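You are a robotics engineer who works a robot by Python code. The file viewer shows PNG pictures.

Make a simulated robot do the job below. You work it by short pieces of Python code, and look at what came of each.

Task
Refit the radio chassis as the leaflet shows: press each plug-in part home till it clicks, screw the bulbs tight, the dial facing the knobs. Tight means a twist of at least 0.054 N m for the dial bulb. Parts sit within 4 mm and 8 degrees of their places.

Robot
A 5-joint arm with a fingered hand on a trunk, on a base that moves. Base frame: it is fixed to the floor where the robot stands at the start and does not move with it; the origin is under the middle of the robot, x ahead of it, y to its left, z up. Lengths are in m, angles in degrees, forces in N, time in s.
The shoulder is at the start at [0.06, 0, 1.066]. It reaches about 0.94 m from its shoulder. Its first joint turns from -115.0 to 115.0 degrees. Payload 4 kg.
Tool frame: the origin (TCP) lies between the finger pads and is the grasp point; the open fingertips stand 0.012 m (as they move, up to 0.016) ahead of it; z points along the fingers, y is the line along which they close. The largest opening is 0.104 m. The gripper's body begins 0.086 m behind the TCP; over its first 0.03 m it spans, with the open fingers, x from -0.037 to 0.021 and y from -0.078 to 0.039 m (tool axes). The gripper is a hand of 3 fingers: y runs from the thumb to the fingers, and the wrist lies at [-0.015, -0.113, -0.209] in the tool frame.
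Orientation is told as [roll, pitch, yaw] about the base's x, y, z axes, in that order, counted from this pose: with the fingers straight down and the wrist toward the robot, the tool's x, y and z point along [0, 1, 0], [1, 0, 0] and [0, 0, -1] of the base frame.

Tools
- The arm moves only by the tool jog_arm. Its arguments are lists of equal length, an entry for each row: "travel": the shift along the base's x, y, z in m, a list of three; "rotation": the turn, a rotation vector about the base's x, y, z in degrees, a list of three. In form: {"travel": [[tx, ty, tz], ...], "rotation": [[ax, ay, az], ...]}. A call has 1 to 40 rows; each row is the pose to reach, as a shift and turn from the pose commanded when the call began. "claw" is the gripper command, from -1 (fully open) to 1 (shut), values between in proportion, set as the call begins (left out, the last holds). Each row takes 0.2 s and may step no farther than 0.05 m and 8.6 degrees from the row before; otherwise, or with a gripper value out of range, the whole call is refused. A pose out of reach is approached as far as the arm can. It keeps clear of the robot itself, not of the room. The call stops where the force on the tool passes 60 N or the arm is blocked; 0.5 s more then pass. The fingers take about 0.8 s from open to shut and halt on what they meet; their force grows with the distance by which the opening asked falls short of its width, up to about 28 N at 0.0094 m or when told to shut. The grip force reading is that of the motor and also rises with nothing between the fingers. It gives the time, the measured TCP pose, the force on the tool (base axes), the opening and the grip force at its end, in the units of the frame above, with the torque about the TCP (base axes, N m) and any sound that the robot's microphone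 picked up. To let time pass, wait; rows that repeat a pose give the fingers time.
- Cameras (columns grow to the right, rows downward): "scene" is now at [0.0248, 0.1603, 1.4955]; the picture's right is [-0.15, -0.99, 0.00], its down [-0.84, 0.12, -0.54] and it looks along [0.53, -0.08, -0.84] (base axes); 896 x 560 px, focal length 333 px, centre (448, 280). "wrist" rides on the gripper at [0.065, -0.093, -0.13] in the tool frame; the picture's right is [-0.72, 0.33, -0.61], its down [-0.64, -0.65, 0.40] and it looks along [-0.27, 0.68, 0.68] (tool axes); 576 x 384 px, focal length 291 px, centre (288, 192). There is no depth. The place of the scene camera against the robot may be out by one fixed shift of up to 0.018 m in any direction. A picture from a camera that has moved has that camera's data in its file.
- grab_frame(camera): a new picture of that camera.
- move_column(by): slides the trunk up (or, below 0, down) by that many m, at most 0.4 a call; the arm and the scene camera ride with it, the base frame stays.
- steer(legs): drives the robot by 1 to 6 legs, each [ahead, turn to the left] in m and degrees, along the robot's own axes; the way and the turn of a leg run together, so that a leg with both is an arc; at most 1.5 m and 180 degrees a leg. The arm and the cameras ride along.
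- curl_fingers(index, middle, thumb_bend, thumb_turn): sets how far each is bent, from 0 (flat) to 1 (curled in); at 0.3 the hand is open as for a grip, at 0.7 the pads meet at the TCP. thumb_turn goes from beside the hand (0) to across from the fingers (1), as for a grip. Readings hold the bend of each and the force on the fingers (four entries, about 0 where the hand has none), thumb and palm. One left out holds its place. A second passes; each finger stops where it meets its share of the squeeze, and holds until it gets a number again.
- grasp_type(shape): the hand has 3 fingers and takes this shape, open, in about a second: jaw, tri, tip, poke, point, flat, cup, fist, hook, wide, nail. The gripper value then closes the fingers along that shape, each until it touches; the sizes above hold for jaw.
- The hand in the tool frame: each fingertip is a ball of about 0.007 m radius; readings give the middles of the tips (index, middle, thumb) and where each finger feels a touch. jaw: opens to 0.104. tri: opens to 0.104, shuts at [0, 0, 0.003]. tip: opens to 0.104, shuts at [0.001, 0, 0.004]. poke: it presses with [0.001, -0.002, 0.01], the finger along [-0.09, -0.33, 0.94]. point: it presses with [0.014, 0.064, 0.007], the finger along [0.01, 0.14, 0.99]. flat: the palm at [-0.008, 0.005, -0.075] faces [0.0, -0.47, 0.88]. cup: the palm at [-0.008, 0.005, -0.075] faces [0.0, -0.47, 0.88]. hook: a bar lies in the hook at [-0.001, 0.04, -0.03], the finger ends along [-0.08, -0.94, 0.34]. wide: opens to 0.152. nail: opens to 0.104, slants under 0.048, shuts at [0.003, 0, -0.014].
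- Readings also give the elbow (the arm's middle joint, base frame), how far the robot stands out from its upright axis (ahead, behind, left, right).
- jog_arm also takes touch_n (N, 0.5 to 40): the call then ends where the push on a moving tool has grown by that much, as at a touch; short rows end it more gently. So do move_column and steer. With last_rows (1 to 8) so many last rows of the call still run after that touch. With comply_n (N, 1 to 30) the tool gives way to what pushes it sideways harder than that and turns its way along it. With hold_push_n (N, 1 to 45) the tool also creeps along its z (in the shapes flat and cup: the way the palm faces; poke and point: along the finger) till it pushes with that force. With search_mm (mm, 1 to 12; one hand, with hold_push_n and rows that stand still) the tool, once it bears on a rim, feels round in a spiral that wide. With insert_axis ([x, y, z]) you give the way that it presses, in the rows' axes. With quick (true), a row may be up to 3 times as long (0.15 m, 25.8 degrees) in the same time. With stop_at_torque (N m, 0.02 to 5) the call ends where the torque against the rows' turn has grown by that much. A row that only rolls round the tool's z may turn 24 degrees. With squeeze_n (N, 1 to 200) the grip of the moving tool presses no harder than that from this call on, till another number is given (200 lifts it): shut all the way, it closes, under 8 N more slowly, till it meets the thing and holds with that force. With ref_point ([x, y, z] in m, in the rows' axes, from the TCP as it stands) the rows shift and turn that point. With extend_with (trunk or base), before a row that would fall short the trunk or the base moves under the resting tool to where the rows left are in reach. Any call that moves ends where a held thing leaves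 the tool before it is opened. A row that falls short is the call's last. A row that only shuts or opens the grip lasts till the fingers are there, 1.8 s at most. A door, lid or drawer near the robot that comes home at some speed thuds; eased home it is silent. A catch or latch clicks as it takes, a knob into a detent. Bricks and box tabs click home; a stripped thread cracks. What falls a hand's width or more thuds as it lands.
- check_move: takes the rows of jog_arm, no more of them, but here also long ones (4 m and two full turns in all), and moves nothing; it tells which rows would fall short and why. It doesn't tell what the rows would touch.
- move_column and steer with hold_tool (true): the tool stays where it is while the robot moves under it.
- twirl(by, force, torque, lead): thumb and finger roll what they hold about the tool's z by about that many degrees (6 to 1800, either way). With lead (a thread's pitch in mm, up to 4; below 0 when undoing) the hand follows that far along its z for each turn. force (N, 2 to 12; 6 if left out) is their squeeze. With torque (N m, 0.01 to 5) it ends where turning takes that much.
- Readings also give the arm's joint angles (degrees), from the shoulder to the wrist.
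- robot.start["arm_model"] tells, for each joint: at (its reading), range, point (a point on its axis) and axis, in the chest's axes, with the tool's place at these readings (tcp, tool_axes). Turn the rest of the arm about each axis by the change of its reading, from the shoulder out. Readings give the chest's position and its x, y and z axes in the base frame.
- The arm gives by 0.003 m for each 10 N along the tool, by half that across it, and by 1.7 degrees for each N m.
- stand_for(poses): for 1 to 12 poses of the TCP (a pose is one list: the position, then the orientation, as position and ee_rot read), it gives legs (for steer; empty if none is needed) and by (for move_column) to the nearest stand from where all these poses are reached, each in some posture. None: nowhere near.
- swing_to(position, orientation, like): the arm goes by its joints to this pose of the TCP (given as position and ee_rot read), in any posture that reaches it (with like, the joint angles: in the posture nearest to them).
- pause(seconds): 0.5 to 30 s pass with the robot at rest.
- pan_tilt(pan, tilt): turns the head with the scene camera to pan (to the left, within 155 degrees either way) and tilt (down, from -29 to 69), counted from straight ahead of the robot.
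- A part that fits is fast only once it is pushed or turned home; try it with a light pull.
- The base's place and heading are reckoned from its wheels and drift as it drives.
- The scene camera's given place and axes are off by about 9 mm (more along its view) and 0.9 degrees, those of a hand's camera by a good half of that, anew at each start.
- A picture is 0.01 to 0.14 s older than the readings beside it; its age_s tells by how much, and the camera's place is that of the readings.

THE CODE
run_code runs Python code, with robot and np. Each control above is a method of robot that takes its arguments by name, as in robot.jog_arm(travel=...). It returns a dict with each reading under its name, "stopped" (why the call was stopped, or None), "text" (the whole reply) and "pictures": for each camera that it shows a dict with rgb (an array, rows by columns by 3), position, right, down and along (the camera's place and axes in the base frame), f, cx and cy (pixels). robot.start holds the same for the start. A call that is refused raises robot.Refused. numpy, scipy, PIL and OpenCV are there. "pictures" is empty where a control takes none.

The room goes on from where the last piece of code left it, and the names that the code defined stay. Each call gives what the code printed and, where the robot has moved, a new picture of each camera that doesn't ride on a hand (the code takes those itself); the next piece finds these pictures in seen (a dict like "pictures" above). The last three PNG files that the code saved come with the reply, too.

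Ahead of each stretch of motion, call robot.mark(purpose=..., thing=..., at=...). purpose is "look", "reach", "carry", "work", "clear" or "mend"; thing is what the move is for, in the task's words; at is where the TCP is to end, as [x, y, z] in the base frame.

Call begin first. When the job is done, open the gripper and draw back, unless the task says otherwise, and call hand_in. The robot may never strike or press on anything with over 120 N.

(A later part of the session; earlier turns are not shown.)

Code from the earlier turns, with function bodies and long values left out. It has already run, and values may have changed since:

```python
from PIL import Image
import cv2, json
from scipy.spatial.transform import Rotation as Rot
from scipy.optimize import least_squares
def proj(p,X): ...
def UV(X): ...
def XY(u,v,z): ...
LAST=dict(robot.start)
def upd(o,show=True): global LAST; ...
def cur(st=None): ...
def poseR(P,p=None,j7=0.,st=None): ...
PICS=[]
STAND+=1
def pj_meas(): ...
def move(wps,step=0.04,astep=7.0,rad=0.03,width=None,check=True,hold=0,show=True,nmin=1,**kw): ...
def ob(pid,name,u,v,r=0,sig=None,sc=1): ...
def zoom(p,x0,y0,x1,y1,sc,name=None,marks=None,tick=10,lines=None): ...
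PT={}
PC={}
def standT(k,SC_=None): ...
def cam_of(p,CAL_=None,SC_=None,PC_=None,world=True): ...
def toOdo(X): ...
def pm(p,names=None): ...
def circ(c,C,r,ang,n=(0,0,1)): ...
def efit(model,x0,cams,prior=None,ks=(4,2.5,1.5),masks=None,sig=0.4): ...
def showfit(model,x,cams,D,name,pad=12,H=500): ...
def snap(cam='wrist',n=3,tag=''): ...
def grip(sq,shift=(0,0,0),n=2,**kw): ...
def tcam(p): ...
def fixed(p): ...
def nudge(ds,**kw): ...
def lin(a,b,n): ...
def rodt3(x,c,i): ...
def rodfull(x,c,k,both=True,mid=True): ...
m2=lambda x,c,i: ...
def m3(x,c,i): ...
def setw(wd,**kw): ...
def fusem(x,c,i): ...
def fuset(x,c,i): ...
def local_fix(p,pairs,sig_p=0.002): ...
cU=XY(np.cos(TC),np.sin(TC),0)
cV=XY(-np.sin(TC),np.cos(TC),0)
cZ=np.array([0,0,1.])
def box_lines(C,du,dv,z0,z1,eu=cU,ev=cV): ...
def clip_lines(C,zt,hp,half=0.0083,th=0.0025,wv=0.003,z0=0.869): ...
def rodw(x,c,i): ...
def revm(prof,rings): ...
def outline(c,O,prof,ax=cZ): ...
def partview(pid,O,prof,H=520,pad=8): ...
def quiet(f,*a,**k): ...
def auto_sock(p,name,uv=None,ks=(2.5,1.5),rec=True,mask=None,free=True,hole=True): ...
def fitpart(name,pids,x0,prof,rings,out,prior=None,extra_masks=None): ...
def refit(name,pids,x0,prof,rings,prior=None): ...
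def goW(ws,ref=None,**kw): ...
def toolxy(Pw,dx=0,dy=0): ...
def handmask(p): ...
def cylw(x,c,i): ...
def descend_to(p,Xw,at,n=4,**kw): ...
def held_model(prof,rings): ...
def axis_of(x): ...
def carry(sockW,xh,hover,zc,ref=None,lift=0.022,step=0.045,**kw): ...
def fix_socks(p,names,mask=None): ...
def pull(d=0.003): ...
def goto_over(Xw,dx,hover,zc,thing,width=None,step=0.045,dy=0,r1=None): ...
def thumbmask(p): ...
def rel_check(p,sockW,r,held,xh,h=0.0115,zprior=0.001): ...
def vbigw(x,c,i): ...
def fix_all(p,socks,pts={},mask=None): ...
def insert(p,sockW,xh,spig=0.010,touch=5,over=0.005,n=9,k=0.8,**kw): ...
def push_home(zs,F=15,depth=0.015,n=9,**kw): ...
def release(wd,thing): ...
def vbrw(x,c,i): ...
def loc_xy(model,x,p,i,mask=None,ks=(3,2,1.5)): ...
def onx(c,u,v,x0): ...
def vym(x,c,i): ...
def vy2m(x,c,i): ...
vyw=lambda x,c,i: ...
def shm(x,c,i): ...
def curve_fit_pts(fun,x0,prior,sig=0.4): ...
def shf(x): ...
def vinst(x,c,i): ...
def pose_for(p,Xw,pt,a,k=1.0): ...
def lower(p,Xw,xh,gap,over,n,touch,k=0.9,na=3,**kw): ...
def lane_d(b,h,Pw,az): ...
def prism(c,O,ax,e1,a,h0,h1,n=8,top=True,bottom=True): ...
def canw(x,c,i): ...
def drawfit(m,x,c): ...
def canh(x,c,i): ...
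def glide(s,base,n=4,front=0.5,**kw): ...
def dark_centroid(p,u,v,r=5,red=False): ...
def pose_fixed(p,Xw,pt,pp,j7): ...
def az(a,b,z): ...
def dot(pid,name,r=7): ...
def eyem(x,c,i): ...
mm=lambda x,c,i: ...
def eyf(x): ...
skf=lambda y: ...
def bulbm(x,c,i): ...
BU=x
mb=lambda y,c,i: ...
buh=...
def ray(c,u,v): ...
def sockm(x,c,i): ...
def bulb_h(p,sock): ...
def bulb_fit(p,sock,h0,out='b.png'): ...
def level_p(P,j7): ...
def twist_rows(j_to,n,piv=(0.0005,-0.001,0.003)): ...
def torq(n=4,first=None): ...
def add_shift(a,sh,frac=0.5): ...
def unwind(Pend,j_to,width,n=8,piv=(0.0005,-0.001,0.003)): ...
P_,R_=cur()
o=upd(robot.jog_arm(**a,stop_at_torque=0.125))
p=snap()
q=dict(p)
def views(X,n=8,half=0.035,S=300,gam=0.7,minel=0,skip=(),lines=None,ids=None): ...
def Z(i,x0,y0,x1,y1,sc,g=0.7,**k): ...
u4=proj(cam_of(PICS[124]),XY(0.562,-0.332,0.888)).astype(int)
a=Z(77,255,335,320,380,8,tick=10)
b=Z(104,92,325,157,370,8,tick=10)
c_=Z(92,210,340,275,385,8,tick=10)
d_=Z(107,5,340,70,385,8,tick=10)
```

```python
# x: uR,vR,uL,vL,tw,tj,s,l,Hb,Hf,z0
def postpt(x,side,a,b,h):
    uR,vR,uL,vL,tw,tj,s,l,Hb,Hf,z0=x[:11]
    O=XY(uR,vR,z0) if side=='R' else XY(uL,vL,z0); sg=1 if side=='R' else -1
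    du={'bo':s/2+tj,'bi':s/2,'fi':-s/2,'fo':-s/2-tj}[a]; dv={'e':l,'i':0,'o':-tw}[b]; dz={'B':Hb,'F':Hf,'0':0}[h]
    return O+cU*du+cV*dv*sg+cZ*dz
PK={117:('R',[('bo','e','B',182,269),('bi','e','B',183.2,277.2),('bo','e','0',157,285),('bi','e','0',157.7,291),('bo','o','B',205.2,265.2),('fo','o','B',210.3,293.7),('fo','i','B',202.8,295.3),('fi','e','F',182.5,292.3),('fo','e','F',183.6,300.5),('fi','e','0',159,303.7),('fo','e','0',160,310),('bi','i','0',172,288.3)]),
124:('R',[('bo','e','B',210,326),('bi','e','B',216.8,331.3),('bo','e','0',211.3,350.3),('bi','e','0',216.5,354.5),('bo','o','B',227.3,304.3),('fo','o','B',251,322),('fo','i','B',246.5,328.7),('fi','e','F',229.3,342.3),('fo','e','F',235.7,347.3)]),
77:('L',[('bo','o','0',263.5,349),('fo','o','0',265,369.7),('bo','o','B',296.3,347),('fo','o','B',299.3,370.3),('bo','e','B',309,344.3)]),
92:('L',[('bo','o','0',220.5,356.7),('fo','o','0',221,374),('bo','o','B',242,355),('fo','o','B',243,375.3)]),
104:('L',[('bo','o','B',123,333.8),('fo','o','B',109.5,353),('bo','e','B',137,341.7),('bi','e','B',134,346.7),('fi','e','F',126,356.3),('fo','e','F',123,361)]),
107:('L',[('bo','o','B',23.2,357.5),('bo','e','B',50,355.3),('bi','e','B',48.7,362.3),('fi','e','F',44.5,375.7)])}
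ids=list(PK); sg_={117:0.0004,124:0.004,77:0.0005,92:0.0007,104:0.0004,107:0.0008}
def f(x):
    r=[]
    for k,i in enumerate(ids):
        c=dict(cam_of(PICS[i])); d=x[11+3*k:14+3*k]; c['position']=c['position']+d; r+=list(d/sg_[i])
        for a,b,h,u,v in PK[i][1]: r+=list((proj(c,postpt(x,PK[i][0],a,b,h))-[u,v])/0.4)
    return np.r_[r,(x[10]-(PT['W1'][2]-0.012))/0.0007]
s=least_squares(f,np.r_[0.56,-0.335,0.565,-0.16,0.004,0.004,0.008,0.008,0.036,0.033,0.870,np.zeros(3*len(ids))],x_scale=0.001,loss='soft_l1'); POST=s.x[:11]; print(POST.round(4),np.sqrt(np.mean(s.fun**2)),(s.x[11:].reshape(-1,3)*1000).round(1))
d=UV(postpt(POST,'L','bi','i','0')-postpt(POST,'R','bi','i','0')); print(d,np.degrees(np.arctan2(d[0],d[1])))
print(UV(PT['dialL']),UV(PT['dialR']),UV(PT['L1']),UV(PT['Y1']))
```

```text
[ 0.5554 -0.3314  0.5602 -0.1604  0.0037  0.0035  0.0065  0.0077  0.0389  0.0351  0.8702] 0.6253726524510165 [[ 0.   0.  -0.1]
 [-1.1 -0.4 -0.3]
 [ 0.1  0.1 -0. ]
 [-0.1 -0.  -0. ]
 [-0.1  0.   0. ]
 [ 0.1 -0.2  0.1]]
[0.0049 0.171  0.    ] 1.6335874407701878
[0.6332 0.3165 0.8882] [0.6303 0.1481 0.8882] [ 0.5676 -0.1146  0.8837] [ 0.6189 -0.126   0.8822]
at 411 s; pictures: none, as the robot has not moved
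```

```python
def caps_tip(yt=0.016,xs=(-0.005,0.006)):
    S=[]
    def chain(L):
        for (a,ra),(b,rb_) in zip(L[:-1],L[1:]):
            for t in np.linspace(0,1,6): S.append(np.r_[np.array(a)*(1-t)+np.array(b)*t,ra*(1-t)+rb_*t])
    for xt in xs:
        chain([((xt,yt,0.004),0.007),((xt*0.85+0.002,yt+0.008,-0.007),0.0098),((0.006+0.5*xt,0.028+0.6*(yt-0.011),-0.030),0.0108),((0.011,0.028,-0.07),0.013)])
        chain([((-xt*0.7,-yt-0.002,0.003),0.008),((-xt*0.5,-yt-0.014,-0.015),0.011),((0,-0.045,-0.045),0.015),((0,-0.05,-0.085),0.025)])
    chain([((-0.014,0.028,-0.07),0.013),((-0.012,0.02,-0.033),0.0108),((-0.01,0.0,-0.04),0.01)])
    return np.array(S)
def d_cyl(X,C,r,zt): dr=np.hypot(*(X[:,:2]-C[:2]).T)-r; dz=X[:,2]-zt; return np.hypot(np.maximum(dr,0),np.maximum(dz,0))+np.minimum(np.maximum(dr,dz),0)
def d_box(X,C,hu,hv,z0,z1):
    d=X-C; q=np.c_[abs(d@cU)-hu,abs(d@cV)-hv,abs(X[:,2]-(z0+z1)/2)-(z1-z0)/2]; return np.linalg.norm(np.maximum(q,0),axis=1)+np.minimum(q.max(1),0)
PL=postpt(POST,'L','bi','i','0')-cU*POST[6]/2-cV*0.002; PR=postpt(POST,'R','bi','i','0')-cU*POST[6]/2+cV*0.002
def clear_L1(pp,j7,S,zp=0.8995):
    Rz,t=standT(STAND); C=PT['L1'].copy(); C[2]=zp; R=Rz@poseR(toOdo(C),pp,j7); X=C+(S[:,:3]-[0.0005,-0.001,0.0035])@R.T; r=S[:,3]
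    az=np.degrees(np.arctan2(*UV(R[:,1])[[1,0]]))
    return [round(1000*v,1) for v in((d_cyl(X,PT['Y1'],0.0177,0.9375)-r).min(),(d_box(X,PL,0.007,0.006,0.87,0.909)-r).min(),(d_box(X,PT['W1'],0.0145,0.0145,0.88,0.951)-r).min(),(X[:,2]-r).min()-0.884)],round(az),round(np.degrees(np.arcsin(R[2,1])))
Po=toOdo(PT['L1'])
for j7 in(0,10,20,30,40,50):
    for dp in(0,-6,-12,-18):
        pp=level_p(Po,j7)+dp; print(j7,dp,'open',clear_L1(pp,j7,caps_tip()),'shut',clear_L1(pp,j7,caps_tip(0.011,(0.001,)))[0][:2])
```

```text
0 0 open ([np.float64(-8.1), np.float64(27.5), np.float64(28.6), np.float64(8.0)], -19, 0) shut [np.float64(-5.2), np.float64(28.3)]
0 -6 open ([np.float64(-4.4), np.float64(27.5), np.float64(33.4), np.float64(6.2)], -19, 6) shut [np.float64(-1.6), np.float64(29.2)]
0 -12 open ([np.float64(-0.3), np.float64(27.5), np.float64(38.2), np.float64(4.5)], -19, 12) shut [np.float64(2.4), np.float64(30.2)]
0 -18 open ([np.float64(3.9), np.float64(27.4), np.float64(42.1), np.float64(2.7)], -19, 18) shut [np.float64(6.8), np.float64(31.3)]
10 0 open ([np.float64(-7.8), np.float64(22.3), np.float64(23.9), np.float64(7.4)], -28, 0) shut [np.float64(-4.0), np.float64(22.3)]
10 -6 open ([np.float64(-4.2), np.float64(23.3), np.float64(29.9), np.float64(5.7)], -28, 6) shut [np.float64(-0.5), np.float64(23.3)]
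10 -12 open ([np.float64(0.0), np.float64(23.8), np.float64(35.7), np.float64(3.9)], -28, 12) shut [np.float64(3.4), np.float64(24.5)]
10 -18 open ([np.float64(4.1), np.float64(23.8), np.float64(38.9), np.float64(2.1)], -28, 18) shut [np.float64(7.8), np.float64(25.8)]
20 0 open ([np.float64(-2.8), np.float64(16.7), np.float64(24.6), np.float64(6.8)], -36, 0) shut [np.float64(1.0), np.float64(16.7)]
20 -6 open ([np.float64(0.4), np.float64(18.1), np.float64(29.6), np.float64(5.1)], -36, 6) shut [np.float64(4.2), np.float64(18.1)]
20 -12 open ([np.float64(3.9), np.float64(19.0), np.float64(32.4), np.float64(3.3)], -37, 12) shut [np.float64(7.7), np.float64(19.5)]
20 -18 open ([np.float64(5.8), np.float64(19.1), np.float64(35.5), np.float64(1.6)], -37, 17) shut [np.float64(11.4), np.float64(20.6)]
30 0 open ([np.float64(4.2), np.float64(12.4), np.float64(24.3), np.float64(6.2)], -45, 0) shut [np.float64(8.2), np.float64(12.4)]
30 -6 open ([np.float64(5.6), np.float64(13.7), np.float64(27.3), np.float64(4.6)], -45, 5) shut [np.float64(11.0), np.float64(13.7)]
30 -12 open ([np.float64(7.0), np.float64(14.4), np.float64(30.5), np.float64(2.8)], -45, 11) shut [np.float64(13.0), np.float64(14.7)]
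30 -18 open ([np.float64(8.7), np.float64(14.6), np.float64(34.0), np.float64(1.1)], -46, 16) shut [np.float64(14.4), np.float64(15.4)]
40 0 open ([np.float64(8.5), np.float64(8.5), np.float64(25.1), np.float64(5.6)], -52, 0) shut [np.float64(14.2), np.float64(8.5)]
40 -6 open ([np.float64(9.7), np.float64(9.2), np.float64(28.3), np.float64(4.1)], -53, 5) shut [np.float64(15.2), np.float64(9.2)]
40 -12 open ([np.float64(11.1), np.float64(9.6), np.float64(31.7), np.float64(2.4)], -53, 10) shut [np.float64(16.4), np.float64(9.6)]
40 -18 open ([np.float64(12.7), np.float64(10.0), np.float64(35.4), np.float64(0.7)], -54, 15) shut [np.float64(17.7), np.float64(10.0)]
50 0 open ([np.float64(13.2), np.float64(3.9), np.float64(28.0), np.float64(4.9)], -60, 0) shut [np.float64(18.0), np.float64(4.3)]
50 -6 open ([np.float64(14.1), np.float64(4.8), np.float64(31.3), np.float64(3.5)], -60, 5) shut [np.float64(19.0), np.float64(4.9)]
50 -12 open ([np.float64(14.8), np.float64(5.6), np.float64(34.7), np.float64(1.9)], -60, 9) shut [np.float64(19.9), np.float64(5.6)]
50 -18 open ([np.float64(15.5), np.float64(6.4), np.float64(37.1), np.float64(0.3)], -61, 14) shut [np.float64(20.4), np.float64(6.4)]
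at 411 s; pictures: none, as the robot has not moved
```

```python
def clear_az(daz,pp,j7,S,zp=0.8995):
    Rz,t=standT(STAND); C=PT['L1'].copy(); C[2]=zp; R=Rot.from_euler('z',daz,degrees=True).as_matrix()@Rz@poseR(toOdo(C),pp,j7); X=C+(S[:,:3]-[0.0005,-0.001,0.0035])@R.T; r=S[:,3]
    return [float(round(1000*v,1)) for v in((d_cyl(X,PT['Y1'],0.0177,0.9375)-r).min(),(d_box(X,PL,0.007,0.006,0.87,0.909)-r).min())]
for az in(-41,-50,-58,15,25,35,45):
    print(az,[(j7,clear_az(az+19,level_p(Po,j7),j7,caps_tip())) for j7 in(-20,-10,0,10,20,30,40)])
```

```text
-41 [(-20, [-8.8, 26.2]), (-10, [-10.1, 23.6]), (0, [-6.7, 19.5]), (10, [0.1, 14.7]), (20, [7.9, 10.3]), (30, [12.7, 6.5]), (40, [17.2, 4.7])]
-50 [(-20, [-10.8, 23.6]), (-10, [-9.2, 20.5]), (0, [-3.2, 15.7]), (10, [4.8, 11.3]), (20, [11.6, 7.6]), (30, [16.6, 5.4]), (40, [19.8, 5.0])]
-58 [(-20, [-11.4, 21.4]), (-10, [-7.2, 17.1]), (0, [0.6, 12.6]), (10, [9.2, 8.9]), (20, [15.0, 6.2]), (30, [19.6, 5.5]), (40, [22.3, 5.9])]
15 [(-20, [8.2, 18.1]), (-10, [2.6, 20.3]), (0, [-0.6, 22.7]), (10, [-4.3, 25.3]), (20, [-8.1, 25.8]), (30, [-7.9, 19.2]), (40, [-4.4, 12.0])]
25 [(-20, [11.4, 14.0]), (-10, [4.7, 16.0]), (0, [-0.2, 18.3]), (10, [-3.0, 20.6]), (20, [-6.2, 23.1]), (30, [-8.9, 21.9]), (40, [-7.7, 14.8])]
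35 [(-20, [14.9, 10.3]), (-10, [7.7, 12.0]), (0, [1.5, 14.0]), (10, [-3.6, 16.0]), (20, [-5.3, 18.1]), (30, [-8.2, 20.2]), (40, [-9.5, 17.3])]
45 [(-20, [18.6, 7.6]), (-10, [11.2, 8.6]), (0, [4.2, 10.0]), (10, [-2.6, 11.6]), (20, [-7.1, 13.3]), (30, [-6.9, 15.1]), (40, [-10.2, 16.6])]
at 411 s; pictures: none, as the robot has not moved
```

```python
P_,R_=cur(); robot.mark(purpose='clear',thing='dial bulb',at=(P_+[0,0,0.06]).tolist())
setw(0.03)
J=30.; Cw=XY(BU[0],BU[1],0.852); Co=toOdo(Cw); pp=level_p(Co,J); Rb=poseR(Co,pp,J); T=Co-Rb@np.array([0.0005,-0.0012,0.0035])
robot.mark(purpose='reach',thing='dial bulb',at=T.tolist())
P_,R_=cur(); p0,j0=pj_meas(); H=T+[0,0,0.032]
move([([P_[0],P_[1],0.988],p0,j0),([H[0],H[1],0.988],pp,J),(H,pp,J)],rad=[0.025,0.06],step=0.045)
p=snap(); c=cam_of(p)
zoom(p,0,0,576,384,2,'a.png',marks=pm(p),tick=50)
y,D=efit(mb,BU[:2],[c],[0.003,0.003],masks=[thumbmask(p)],ks=(3,2,1.5,1)); showfit(mb,y,[c],D,'b.png')
```

```text
t 412.0 P [0.6555, -0.1508, 0.9031] e [13.5, 0.3, -45.3] F [0.0, 0.2, 1.0] T [0.0, 0.0, 0.0] w 0.0305 g 0.1 stop: None {'mean force': [-0.23, -0.63, -0.33], "joints allow a turn about the tool's z of": [0.0, 0.0]}
t 415.6 P [0.5714, 0.3087, 0.8872] e [19.4, -0.5, 2.4] F [-0.9, 0.0, -0.8] T [0.0, 0.01, 0.01] w 0.0305 g 0.0 stop: None {"joints allow a turn about the tool's z of": [0.0, 0.0]}
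   err mm [3.5 0.7 0.1] rot [ 0.25 -0.49 -0.06]
  efit n 21 rms px 0.30 x [0.6338 0.0829] sd mm [0.09 0.1 ]
at 416 s; pictures: scene, a.png, b.png
```

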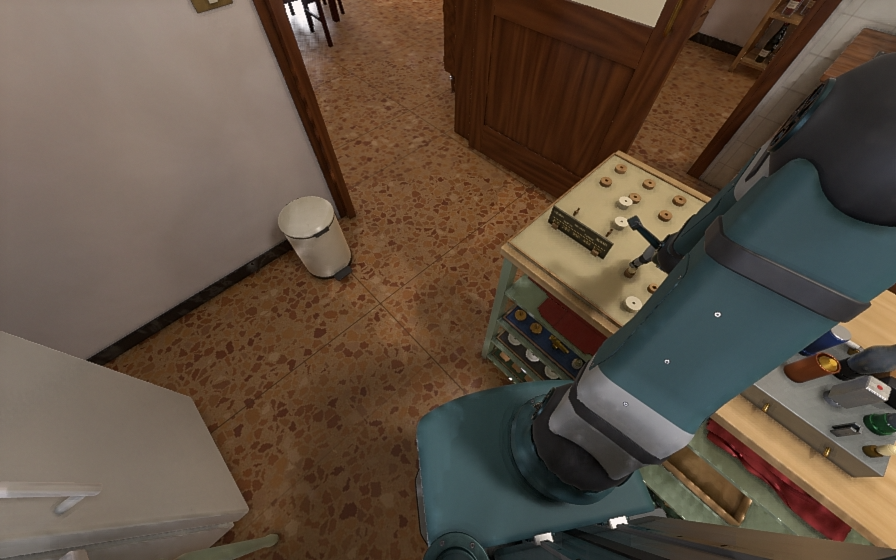

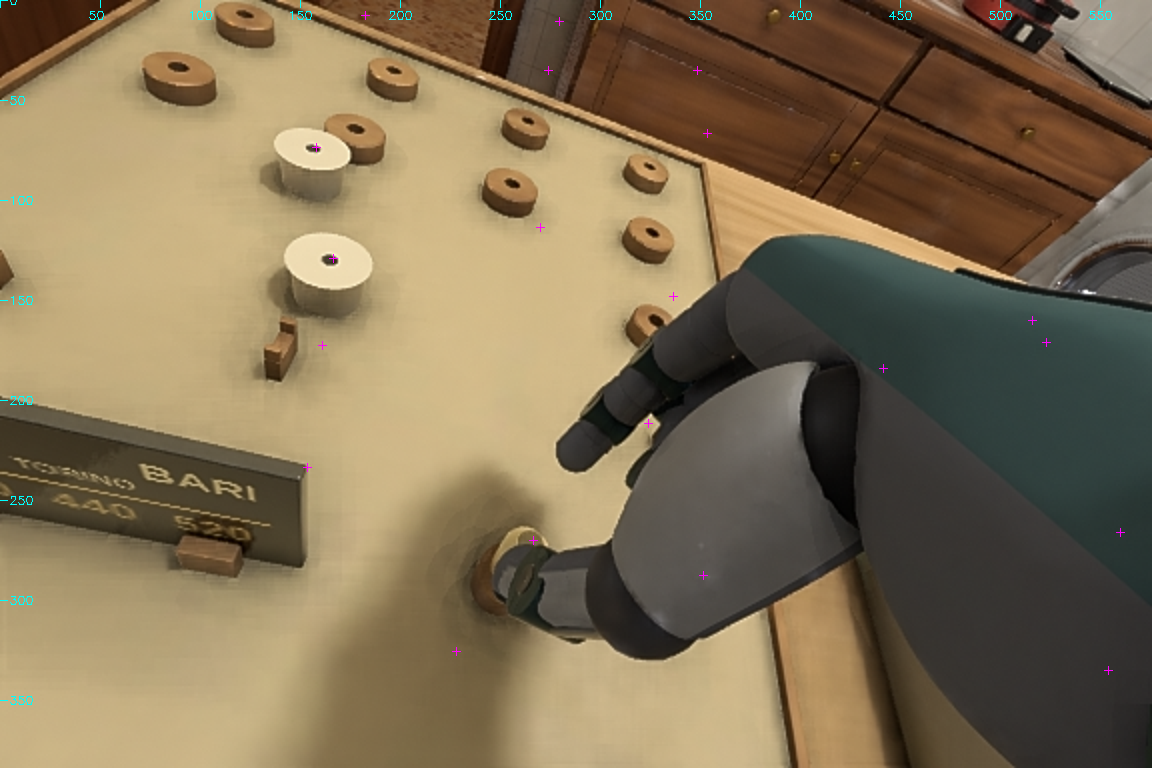

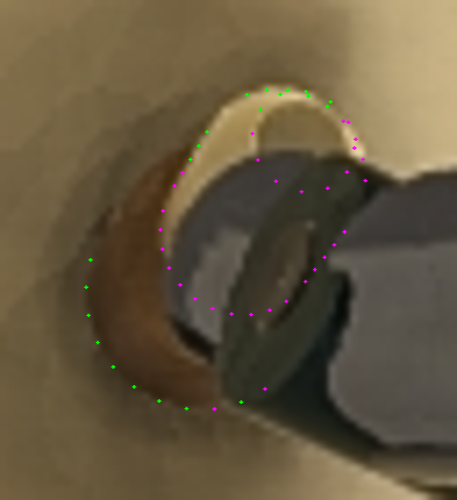

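```python
descend_to(p,XY(y[0],y[1],0.8518),(0.0005,-0.0015,0.0035),n=4)
p=snap(); tc=tcam(p); c=cam_of(p)
y,D=efit(mb,y,[c],[0.003,0.003],masks=[thumbmask(p)],ks=(3,2,1.5,1)); showfit(mb,y,[c],D,'b.png')
Pw,Rw=fixed(p); g=Rw.T@(XY(y[0],y[1],0.8518)-Pw); print('glass in tool',g,LAST['fingertips'])
zoom(p,200,170,360,330,6,'a.png',marks=[proj(tc,np.array(q)) for q in LAST['fingertips']])
```

```text
go mm [ -2.7   1.1 -30.5]
t 416.9 P [0.5661, 0.307, 0.8567] e [19.4, -0.4, 2.4] F [0.7, 0.2, -0.3] T [0.0, -0.02, -0.03] w 0.0305 g 0.0 stop: None {"joints allow a turn about the tool's z of": [0.0, 0.0]}
  efit n 38 rms px 0.33 x [0.6341 0.0807] sd mm [0.08 0.06]
glass in tool [0.0007 0.0006 0.005 ] [[0.0, 0.0221, 0.0041], [-0.0079, -0.0043, -0.0477], [-0.0005, -0.0228, 0.0034]]
at 417 s; pictures: scene, b.png, a.png
```

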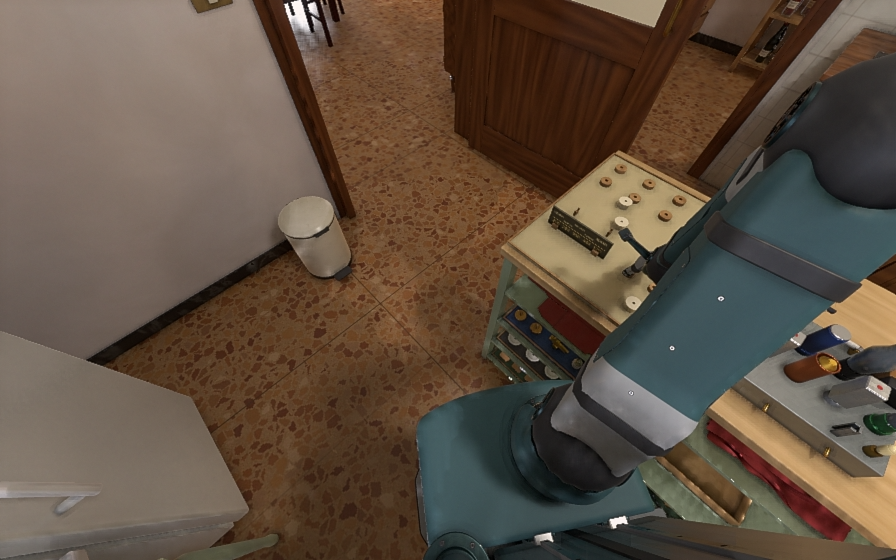

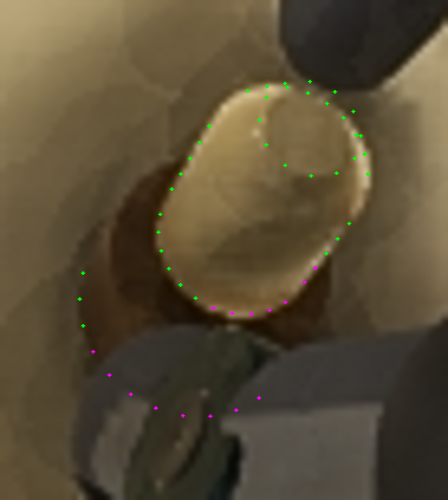

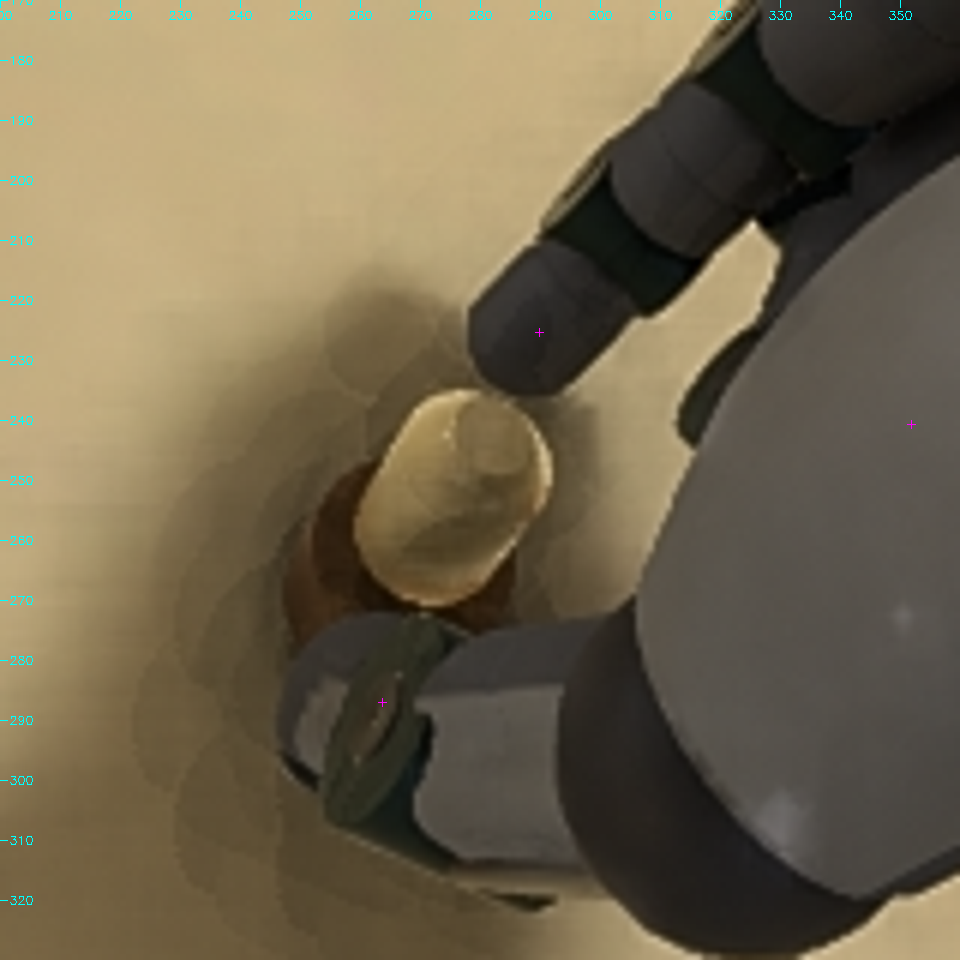

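```python
P_,R_=cur(); sh=R_@np.array([0.0005,0.0013,0.001])
o=grip(7,shift=sh,n=7)
if o['grip_force']<3: o=grip(7,n=1)
p=snap(); tc=tcam(p); Pw,Rw=fixed(p); a=Rw.T@cZ; lx,ly=a[0]/-a[2],a[1]/-a[2]
x0=np.r_[np.array([0.0005,-0.0008,0.0035])-a*0.0098,lx,ly]; print(x0)
xh,D=efit(buh,x0,[tc],[0.002,0.002,0.0007,0.03,0.03],masks=[thumbmask(p)],ks=(3,2,1.5,1.0)); showfit(buh,xh,[tc],D,'b.png',pad=25)
if o['grip_force']>4 and 0.009<o['width']<0.016:
    Cw=PT['L1']+cZ*0.023; Co=toOdo(Cw); pp=level_p(Co,J); To=Co-poseR(Co,pp,J)@xh[:3]
    robot.mark(purpose='carry',thing='dial bulb',at=(To-[0,0,0.015]).tolist())
    P_,R_=cur(); p0,j0=pj_meas(); zc=0.985
    nudge(lin((0,0,0),(0,0,0.022),3))
    move([([P_[0],P_[1],zc],p0,j0),([To[0],To[1],zc],pp,J),(To,pp,J)],rad=[0.06,0.03],step=0.04)
    p=snap(); tc=tcam(p)
    xh,D=efit(buh,xh,[tc],[0.003,0.003,0.0007,0.05,0.05],masks=[thumbmask(p)],ks=(3,2,1.5,1.0)); showfit(buh,xh,[tc],D,'c.png',pad=25)
zoom(p,0,0,576,384,2,'a.png',marks=pm(p),tick=50)
```

```text
t 418.8 P [0.5677, 0.3084, 0.8566] e [19.4, -0.5, 2.4] F [0.6, 0.2, 1.1] T [0.02, 0.0, -0.02] w 0.011 g 6.6 stop: None {'mean force': [0.26, -0.2, -0.03], 'touch': [[0.001, 0.0058, 0.0035], None, [0.0023, -0.0108, 0.0031]], "joints allow a turn about the tool's z of": [0.0, 0.0]}
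   fingers [6.4, 0.0, 0.1, 0.0, 6.2, 0.1] [[0.0007, 0.0096, 0.0044], [-0.0076, -0.0036, -0.0552], [-0.0004, -0.0163, 0.0026]] {'touch': [[0.001, 0.0058, 0.0035], None, [0.0023, -0.0108, 0.0031]]}
[-0.0027 -0.0009  0.0127  0.3515  0.0093]
  efit n 25 rms px 0.30 x [-0.0024 -0.0024  0.0126  0.3695 -0.0337] sd mm [ 0.29  0.55  0.64 10.69 16.56]
t 419.8 P [0.5667, 0.3082, 0.8788] e [19.4, -0.5, 2.4] F [0.4, 0.3, 0.3] T [0.02, -0.03, -0.03] w 0.011 g 7.2 stop: None {'touch': [[0.0008, 0.0039, 0.0039], None, [0.0012, -0.0114, 0.0038]], "joints allow a turn about the tool's z of": [0.0, 0.0]}
t 422.5 P [0.5739, 0.1008, 0.9184] e [18.8, 0.3, -24.6] F [0.4, 1.2, -0.7] T [-0.03, -0.02, 0.02] w 0.0125 g 7.1 stop: None {'touch': [[0.0009, 0.0052, 0.0047], None, [0.0016, -0.0099, 0.002]], "joints allow a turn about the tool's z of": [0.0, 0.0]}
   err mm [ 1.4  1.7 -1. ] rot [-0.21  0.43  0.22]
  efit n 24 rms px 0.21 x [-0.0023 -0.0017  0.0125  0.3965 -0.0226] sd mm [ 0.3   0.58  0.66 12.09 17.43]
at 422 s; pictures: scene, b.png, c.png, a.png
```

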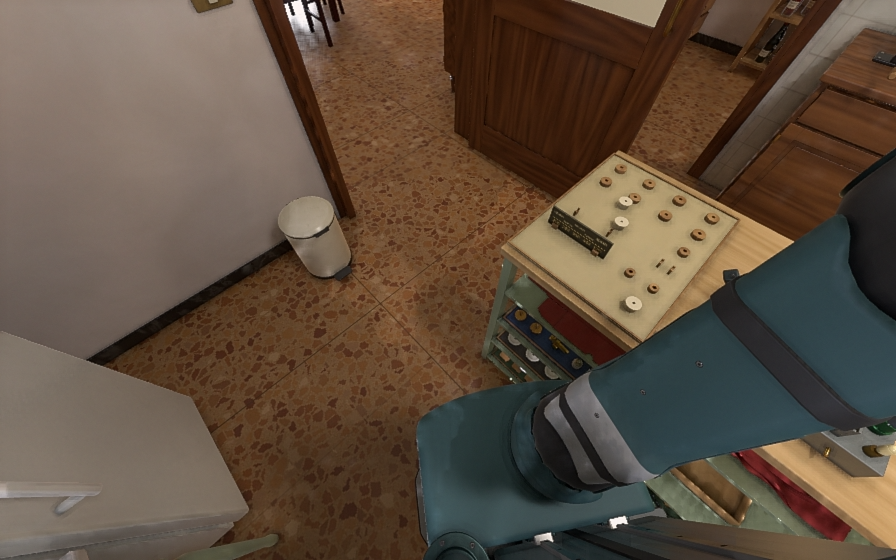

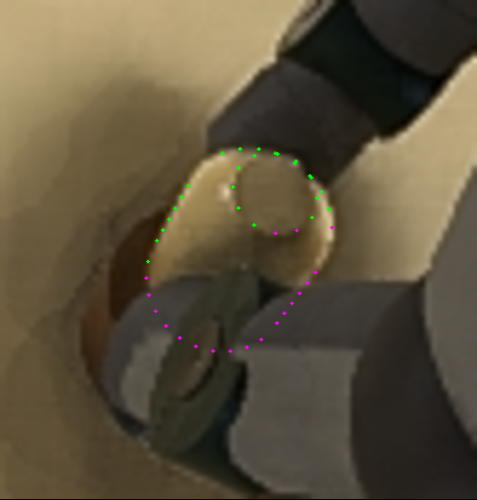

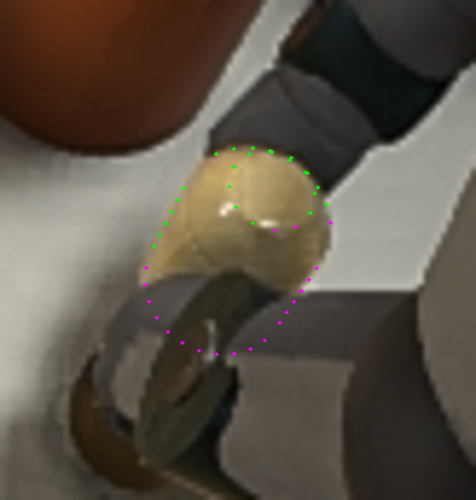

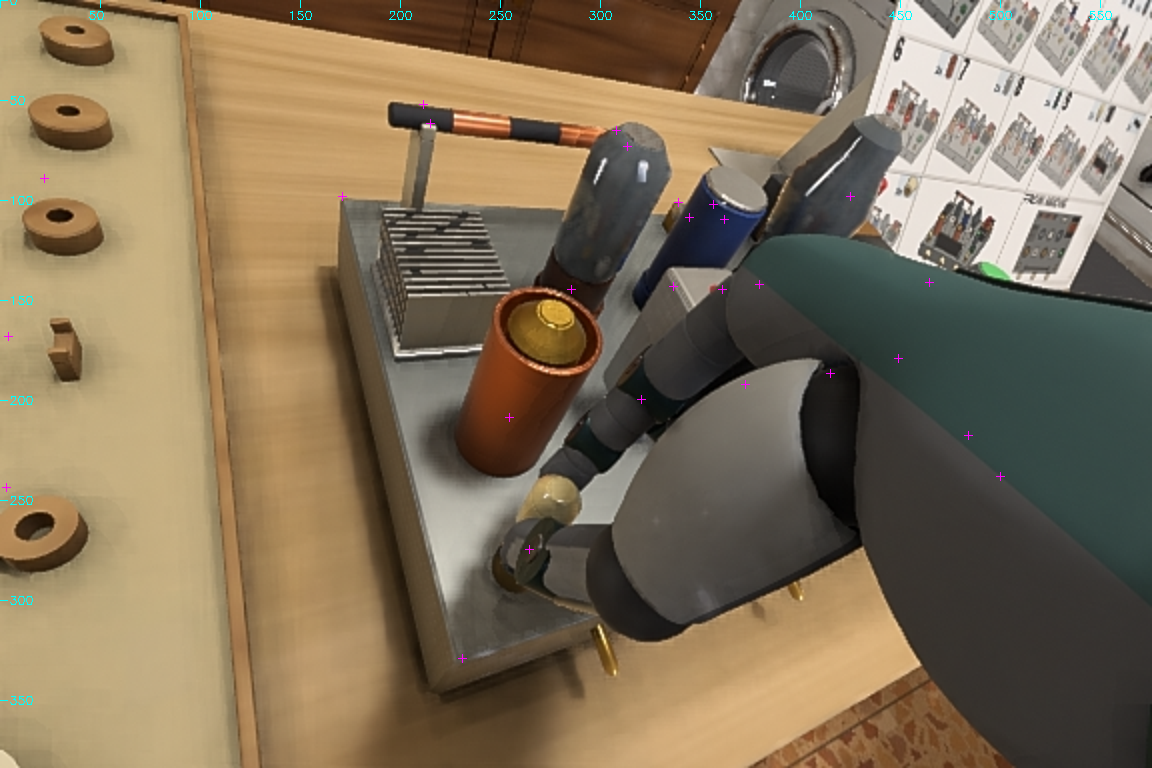

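```python
q=dict(p); q['rgb']=(255*(p['rgb']/255.)**0.6).astype(np.uint8)
a=zoom(q,205,225,315,350,6,tick=10,marks=pm(p)); b=zoom(q,160,45,310,170,6,tick=10,marks=pm(p))
Image.fromarray(np.hstack([a,b])).save('a.png')
# valve-top landmark from the earlier pictures
PT['T1']=PT['Y1']+cZ*0.061
for i in (104,105,106,p['id']):
    c=cam_of(PICS[i]); mm=lambda x,c,j: circ(c,np.r_[x,PT['T1'][2]],0.0059,np.arange(0,360,20))
    x,D=quiet(efit,mm,PT['T1'][:2],[c],[0.003,0.003],ks=(3,2,1.2)); u=proj(c,np.r_[x,PT['T1'][2]]); print(i,u.round(1),(UV(np.r_[x-PT['T1'][:2],0])*1000).round(1),D[0][2].sum()); ob(i,'T1',*u,sig=0.6)
showfit(mm,x,[c],D,'b.png',H=300)
```

```text
104 [147.1 239.6] [-0.5  0.   0. ] 18
105 [184.5 197.5] [-0.4  0.1  0. ] 18
106 [196.5 186.1] [-0.5  0.1  0. ] 18
131 [278.4 154.7] [-0.4  1.2  0. ] 16
at 422 s; pictures: a.png, b.png
```

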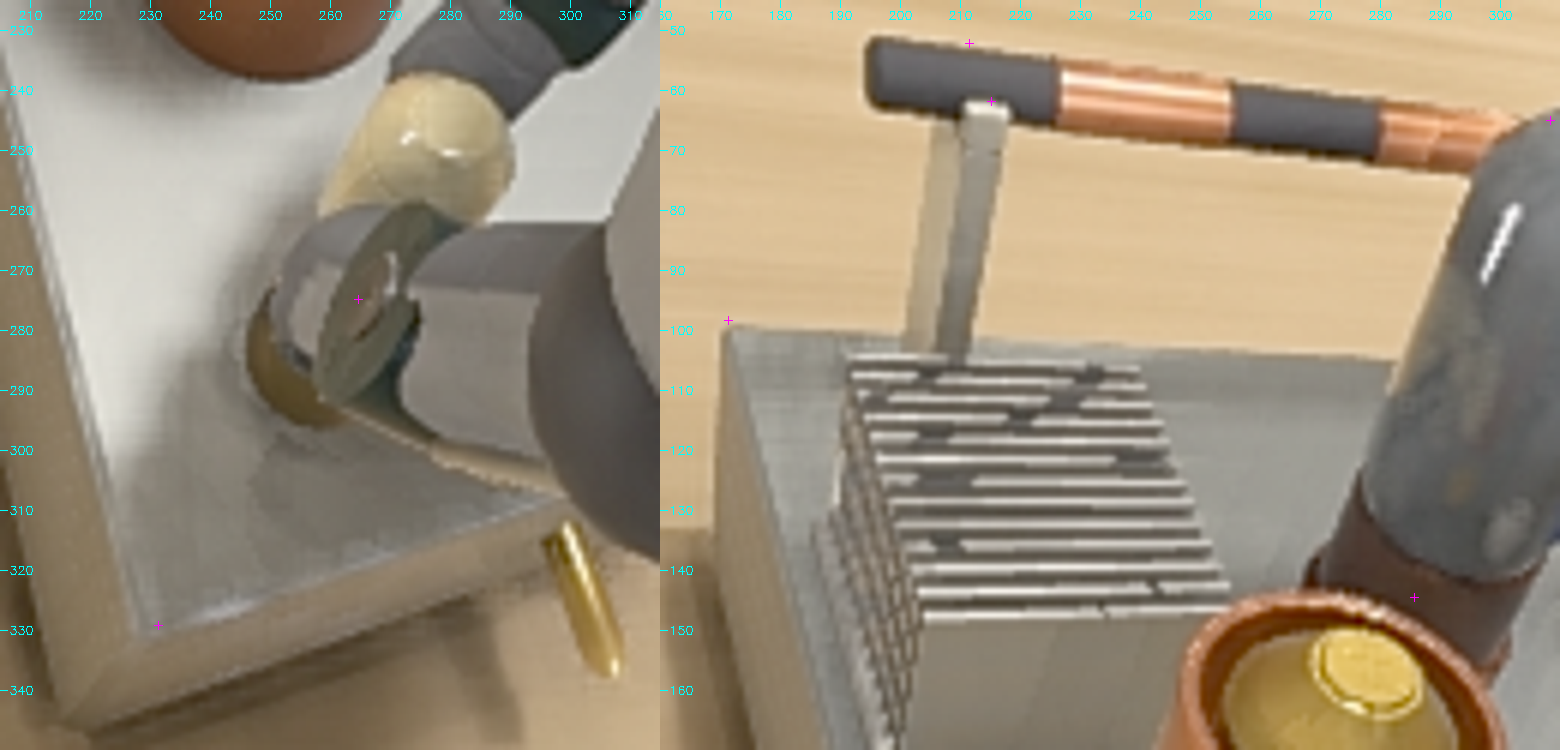

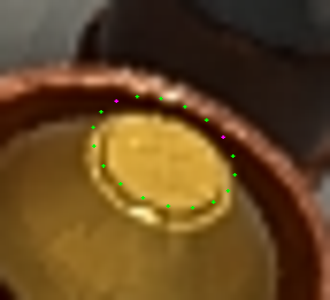

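```python
ob(p['id'],'T1',277.5,156.8,sig=0.5); ob(p['id'],'pLn',214.3,63.3,sig=0.7); ob(p['id'],'cBL',170.7,99.3,sig=0.7)
PT['T1']=PT['Y1']+cZ*0.061+XY(-0.0005,0,0)
ARC=[(246,284),(247.5,277),(248,290),(252.5,294.7),(258,296.2),(262,295.5)]
PC.pop(p['id'],None); c0=cam_of(p); an=np.arange(0,361,1.)
def camd(d): c=dict(c0); c['position']=c0['position']+d; return c
def f(d):
    c=camd(d); r=list((proj(c,PT['T1'])-[277.5,156.8])/0.5)+list((proj(c,PT['pLn'])-[214.3,63.3])/0.8)+list((proj(c,PT['cBL'])-[170.7,99.3])/0.8)
    L=circ(c,PT['L1']-cZ*0.0138,0.0089,an)[0]
    for q_ in ARC:
        dd=L-q_; i=min(max(np.argmin((dd**2).sum(1)),1),len(L)-2); t=L[i+1]-L[i-1]; t/=np.linalg.norm(t); r.append((dd[i,0]*t[1]-dd[i,1]*t[0])/0.4)
    return np.r_[r,d/0.0015]
s=least_squares(f,np.zeros(3),x_scale=0.001); print(UV(s.x)*1000,s.fun.round(1)); PC[p['id']]=np.r_[s.x,0,0,0]
xh=np.array([-0.0023,-0.0021,0.0125,0.385,-0.015]); a=axis_of(xh); xt=np.r_[xh[:3]-a*0.0138,xh[3:]]
s_,base=pose_for(p,PT['L1'],xt[:3],a,0.0)
```

```text
[-0.1271 -0.2661  1.747 ] [ 2.8 -0.5  0.4  0.4  0.4  0.6 -1.2 -1.4 -0.8  0.3  0.1 -0.5 -0.  -0.2  1.2]
  lateral mm [-0.5 -1.  -8.2] lean [1.2 1.9] p,j7 [49.4 29.9] -> [49.4 29.9] TCP shift [-0.5 -1.  -8.2]
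at 422 s; pictures: none, as the robot has not moved
```

```python
robot.mark(purpose='work',thing='dial bulb',at=(cur()[0]-[0,0,0.012]).tolist())
zs,o=lower(p,PT['L1']-cZ*0.003,xt,0.004,0.005,7,3,k=0.3,na=2)
p=snap(); tc=tcam(p)
x,D=efit(buh,xh,[tc],[0.003,0.003,0.001,0.05,0.05],masks=[thumbmask(p)],ks=(3,2,1.5,1.0))
q=dict(p); q['rgb']=(255*(p['rgb']/255.)**0.6).astype(np.uint8)
a=zoom(q,205,215,315,340,7,tick=10,marks=pm(p)); b=zoom(q,230,90,340,215,7,tick=10,marks=pm(p)); Image.fromarray(np.hstack([a,b])).save('a.png')
Pw,Rw=fixed(p); print(UV(Pw+Rw@x[:3]-PT['L1']))
```

```text
lateral mm [ -0.5  -1.  -11.2] lean [1.2 1.9] p,j7 [49.4 29.9] -> [49.2 30.9] TCP shift [ -0.7  -1.3 -11.3]
t 424.6 P [0.5741, 0.0981, 0.9074] e [19.3, 0.3, -25.6] F [-0.9, 0.9, -0.4] T [0.02, 0.03, 0.03] w 0.0124 g 7.0 stop: stopped in row 8: the force on the tool changed by as much as was asked; the commanded pose now lies on the row's line, as far along as the tool got {'touch': [[0.0007, 0.0044, 0.0041], None, [0.0005, -0.0095, 0.0018]], "joints allow a turn about the tool's z of": [0.0, 0.0], 'stopped in row 8': "the force on the tool changed by as much as was asked; the commanded pose now lies on the row's line, as far along as the tool got"}
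  left to seat mm 2.1 [5.4, 0.1, 0.0, 0.1, 6.1, 0.1] [[0.0007, 0.0096, 0.0044], [-0.0077, -0.0013, -0.0589], [0.0006, -0.0162, 0.002]] HEARD None
  efit n 23 rms px 0.23 x [-0.002  -0.0023  0.0124  0.3797 -0.0229] sd mm [ 0.38  0.73  0.91 11.42 19.88]
[ 0.0009 -0.001   0.0104]
at 425 s; pictures: scene, a.png
```

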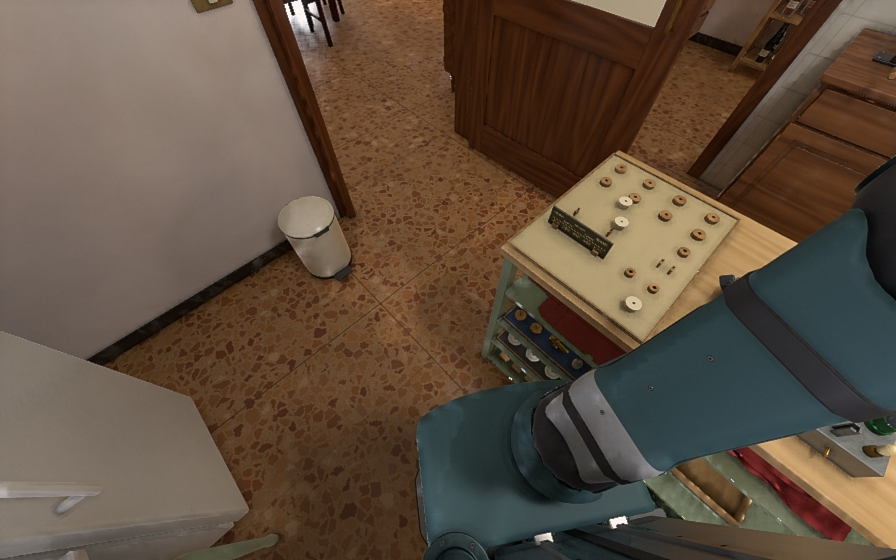

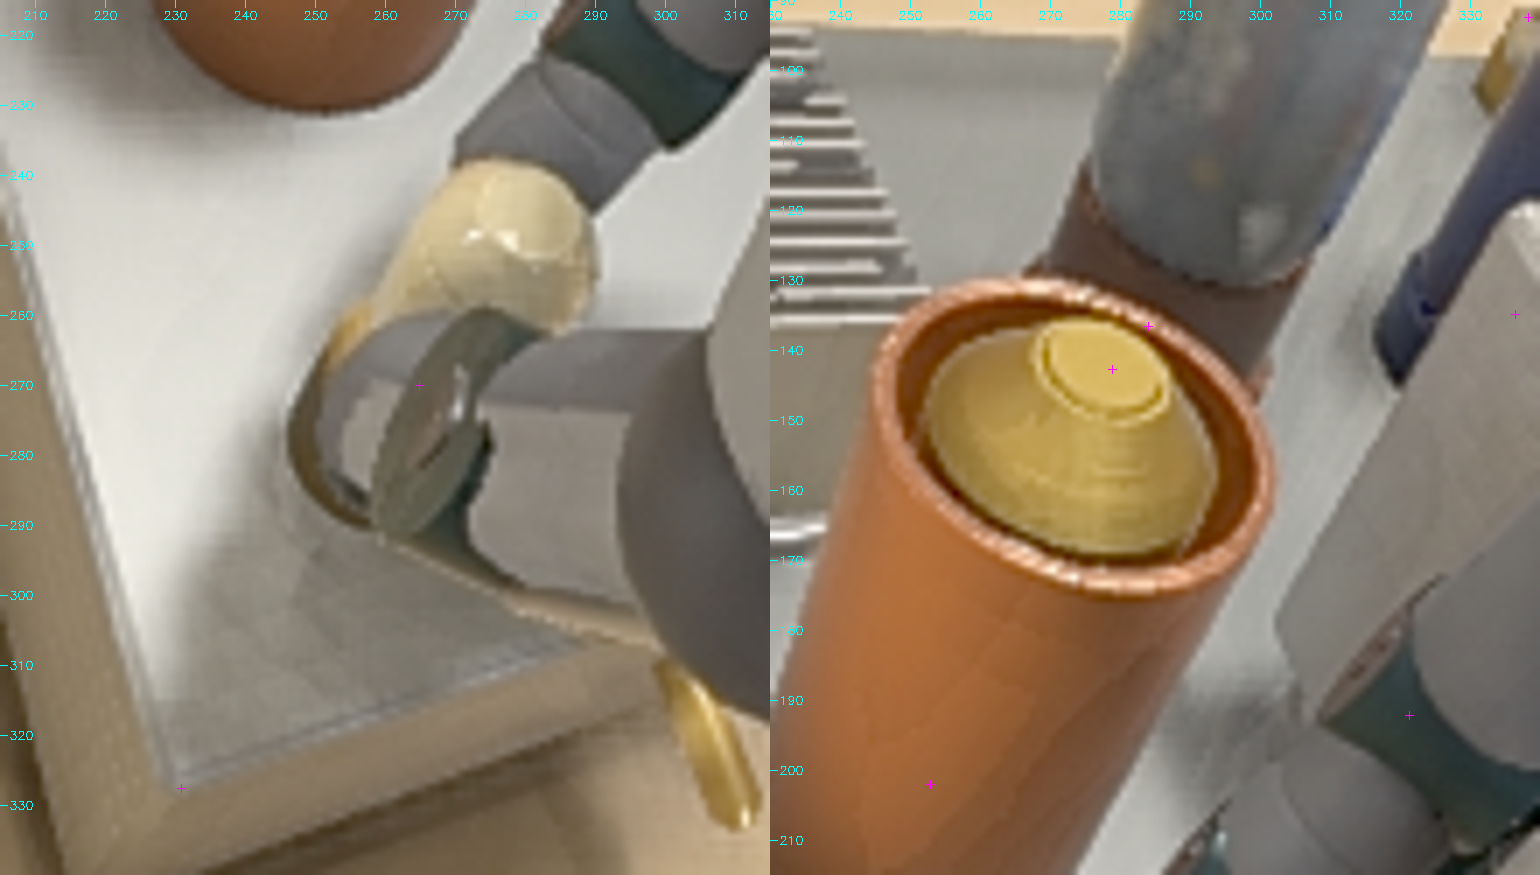

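```python
def fix_gen(p,pts,arcs,sig_p=0.0015):
    PC.pop(p['id'],None); c0=cam_of(p); an=np.arange(0,361,1.)
    def f(d):
        c=dict(c0); c['position']=c0['position']+d; r=[]
        for X,uv,sg in pts: r+=list((proj(c,X)-uv)/sg)
        for C,rad,Q in arcs:
            L=circ(c,C,rad,an)[0]
            for q_ in Q:
                dd=L-q_; i=min(max(np.argmin((dd**2).sum(1)),1),len(L)-2); t=L[i+1]-L[i-1]; t/=np.linalg.norm(t); r.append((dd[i,0]*t[1]-dd[i,1]*t[0])/0.4)
        return np.r_[r,d/sig_p]
    s=least_squares(f,np.zeros(3),x_scale=0.001); print('  fix',(UV(s.x)*1000).round(1),s.fun.round(1)); PC[p['id']]=np.r_[s.x,0,0,0]
zoom(p,150,30,330,130,6,'a.png',tick=10,marks=pm(p))
fix_gen(p,[(PT['T1'],(277.2,142.3),0.5),(PT['cFL'],(229.3,328.3),1.0)],[(PT['L1']-cZ*0.0138,0.0089,[(246,276),(247.5,283),(251,287.5),(257,290.5)]),(PT['L1'],0.0089,[(252,265),(255,260),(258,257.8)])])
Pw,Rw=fixed(p); print(UV(Pw+Rw@x[:3]-PT['L1']),np.degrees(UV(Rw@axis_of(x))[:2]))
```

```text
fix [-0.4  0.2  0.2] [ 3.4  0.6  1.7 -1.4 -0.1 -0.7 -0.8 -1.  -1.3 -1.1 -0.7 -0.3  0.   0.2]
[ 0.0005 -0.0009  0.0106] [0.3472 1.6513]
at 425 s; pictures: a.png
```

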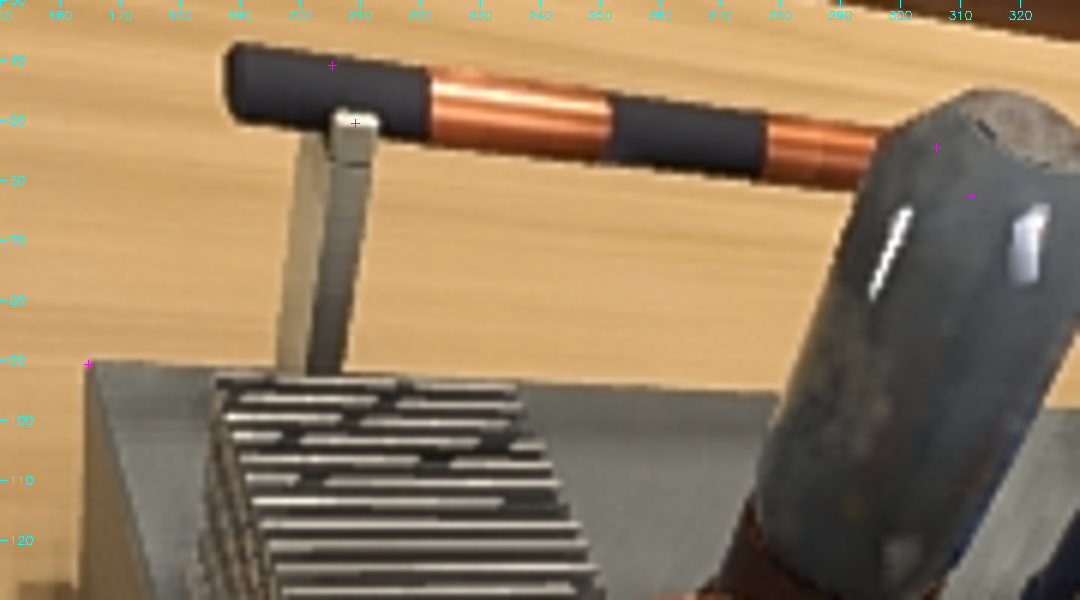

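```python
o=upd(robot.twirl(by=360,force=7,lead=1.8)); print({k:o.get(k) for k in('fingers rolled','strokes','stopped','heard','fingertips','width')})
p=snap(); x1_=bulb_fit(p,'L1',0.009)
q=dict(p); q['rgb']=(255*(p['rgb']/255.)**0.6).astype(np.uint8); zoom(q,205,120,365,320,5,'a.png',tick=10,marks=pm(p))
```

```text
t 443.2 P [0.5728, 0.0988, 0.9065] e [19.9, 0.4, -25.7] F [-0.4, 0.1, -0.8] T [0.02, 0.01, -0.03] w 0.0186 g 0.0 stop: None {'fingers rolled': 365.0, 'strokes': 9}
{'fingers rolled': 365.0, 'strokes': 9, 'stopped': None, 'heard': None, 'fingertips': [[0.0069, 0.014, 0.0037], [-0.0074, -0.0039, -0.0515], [-0.0043, -0.0182, 0.0026]], 'width': 0.0186}
  efit n 40 rms px 0.24 x [0.5705 0.0928 0.0085] sd mm [0.12 0.07 0.23]
at 443 s; pictures: scene, b.png, a.png
```

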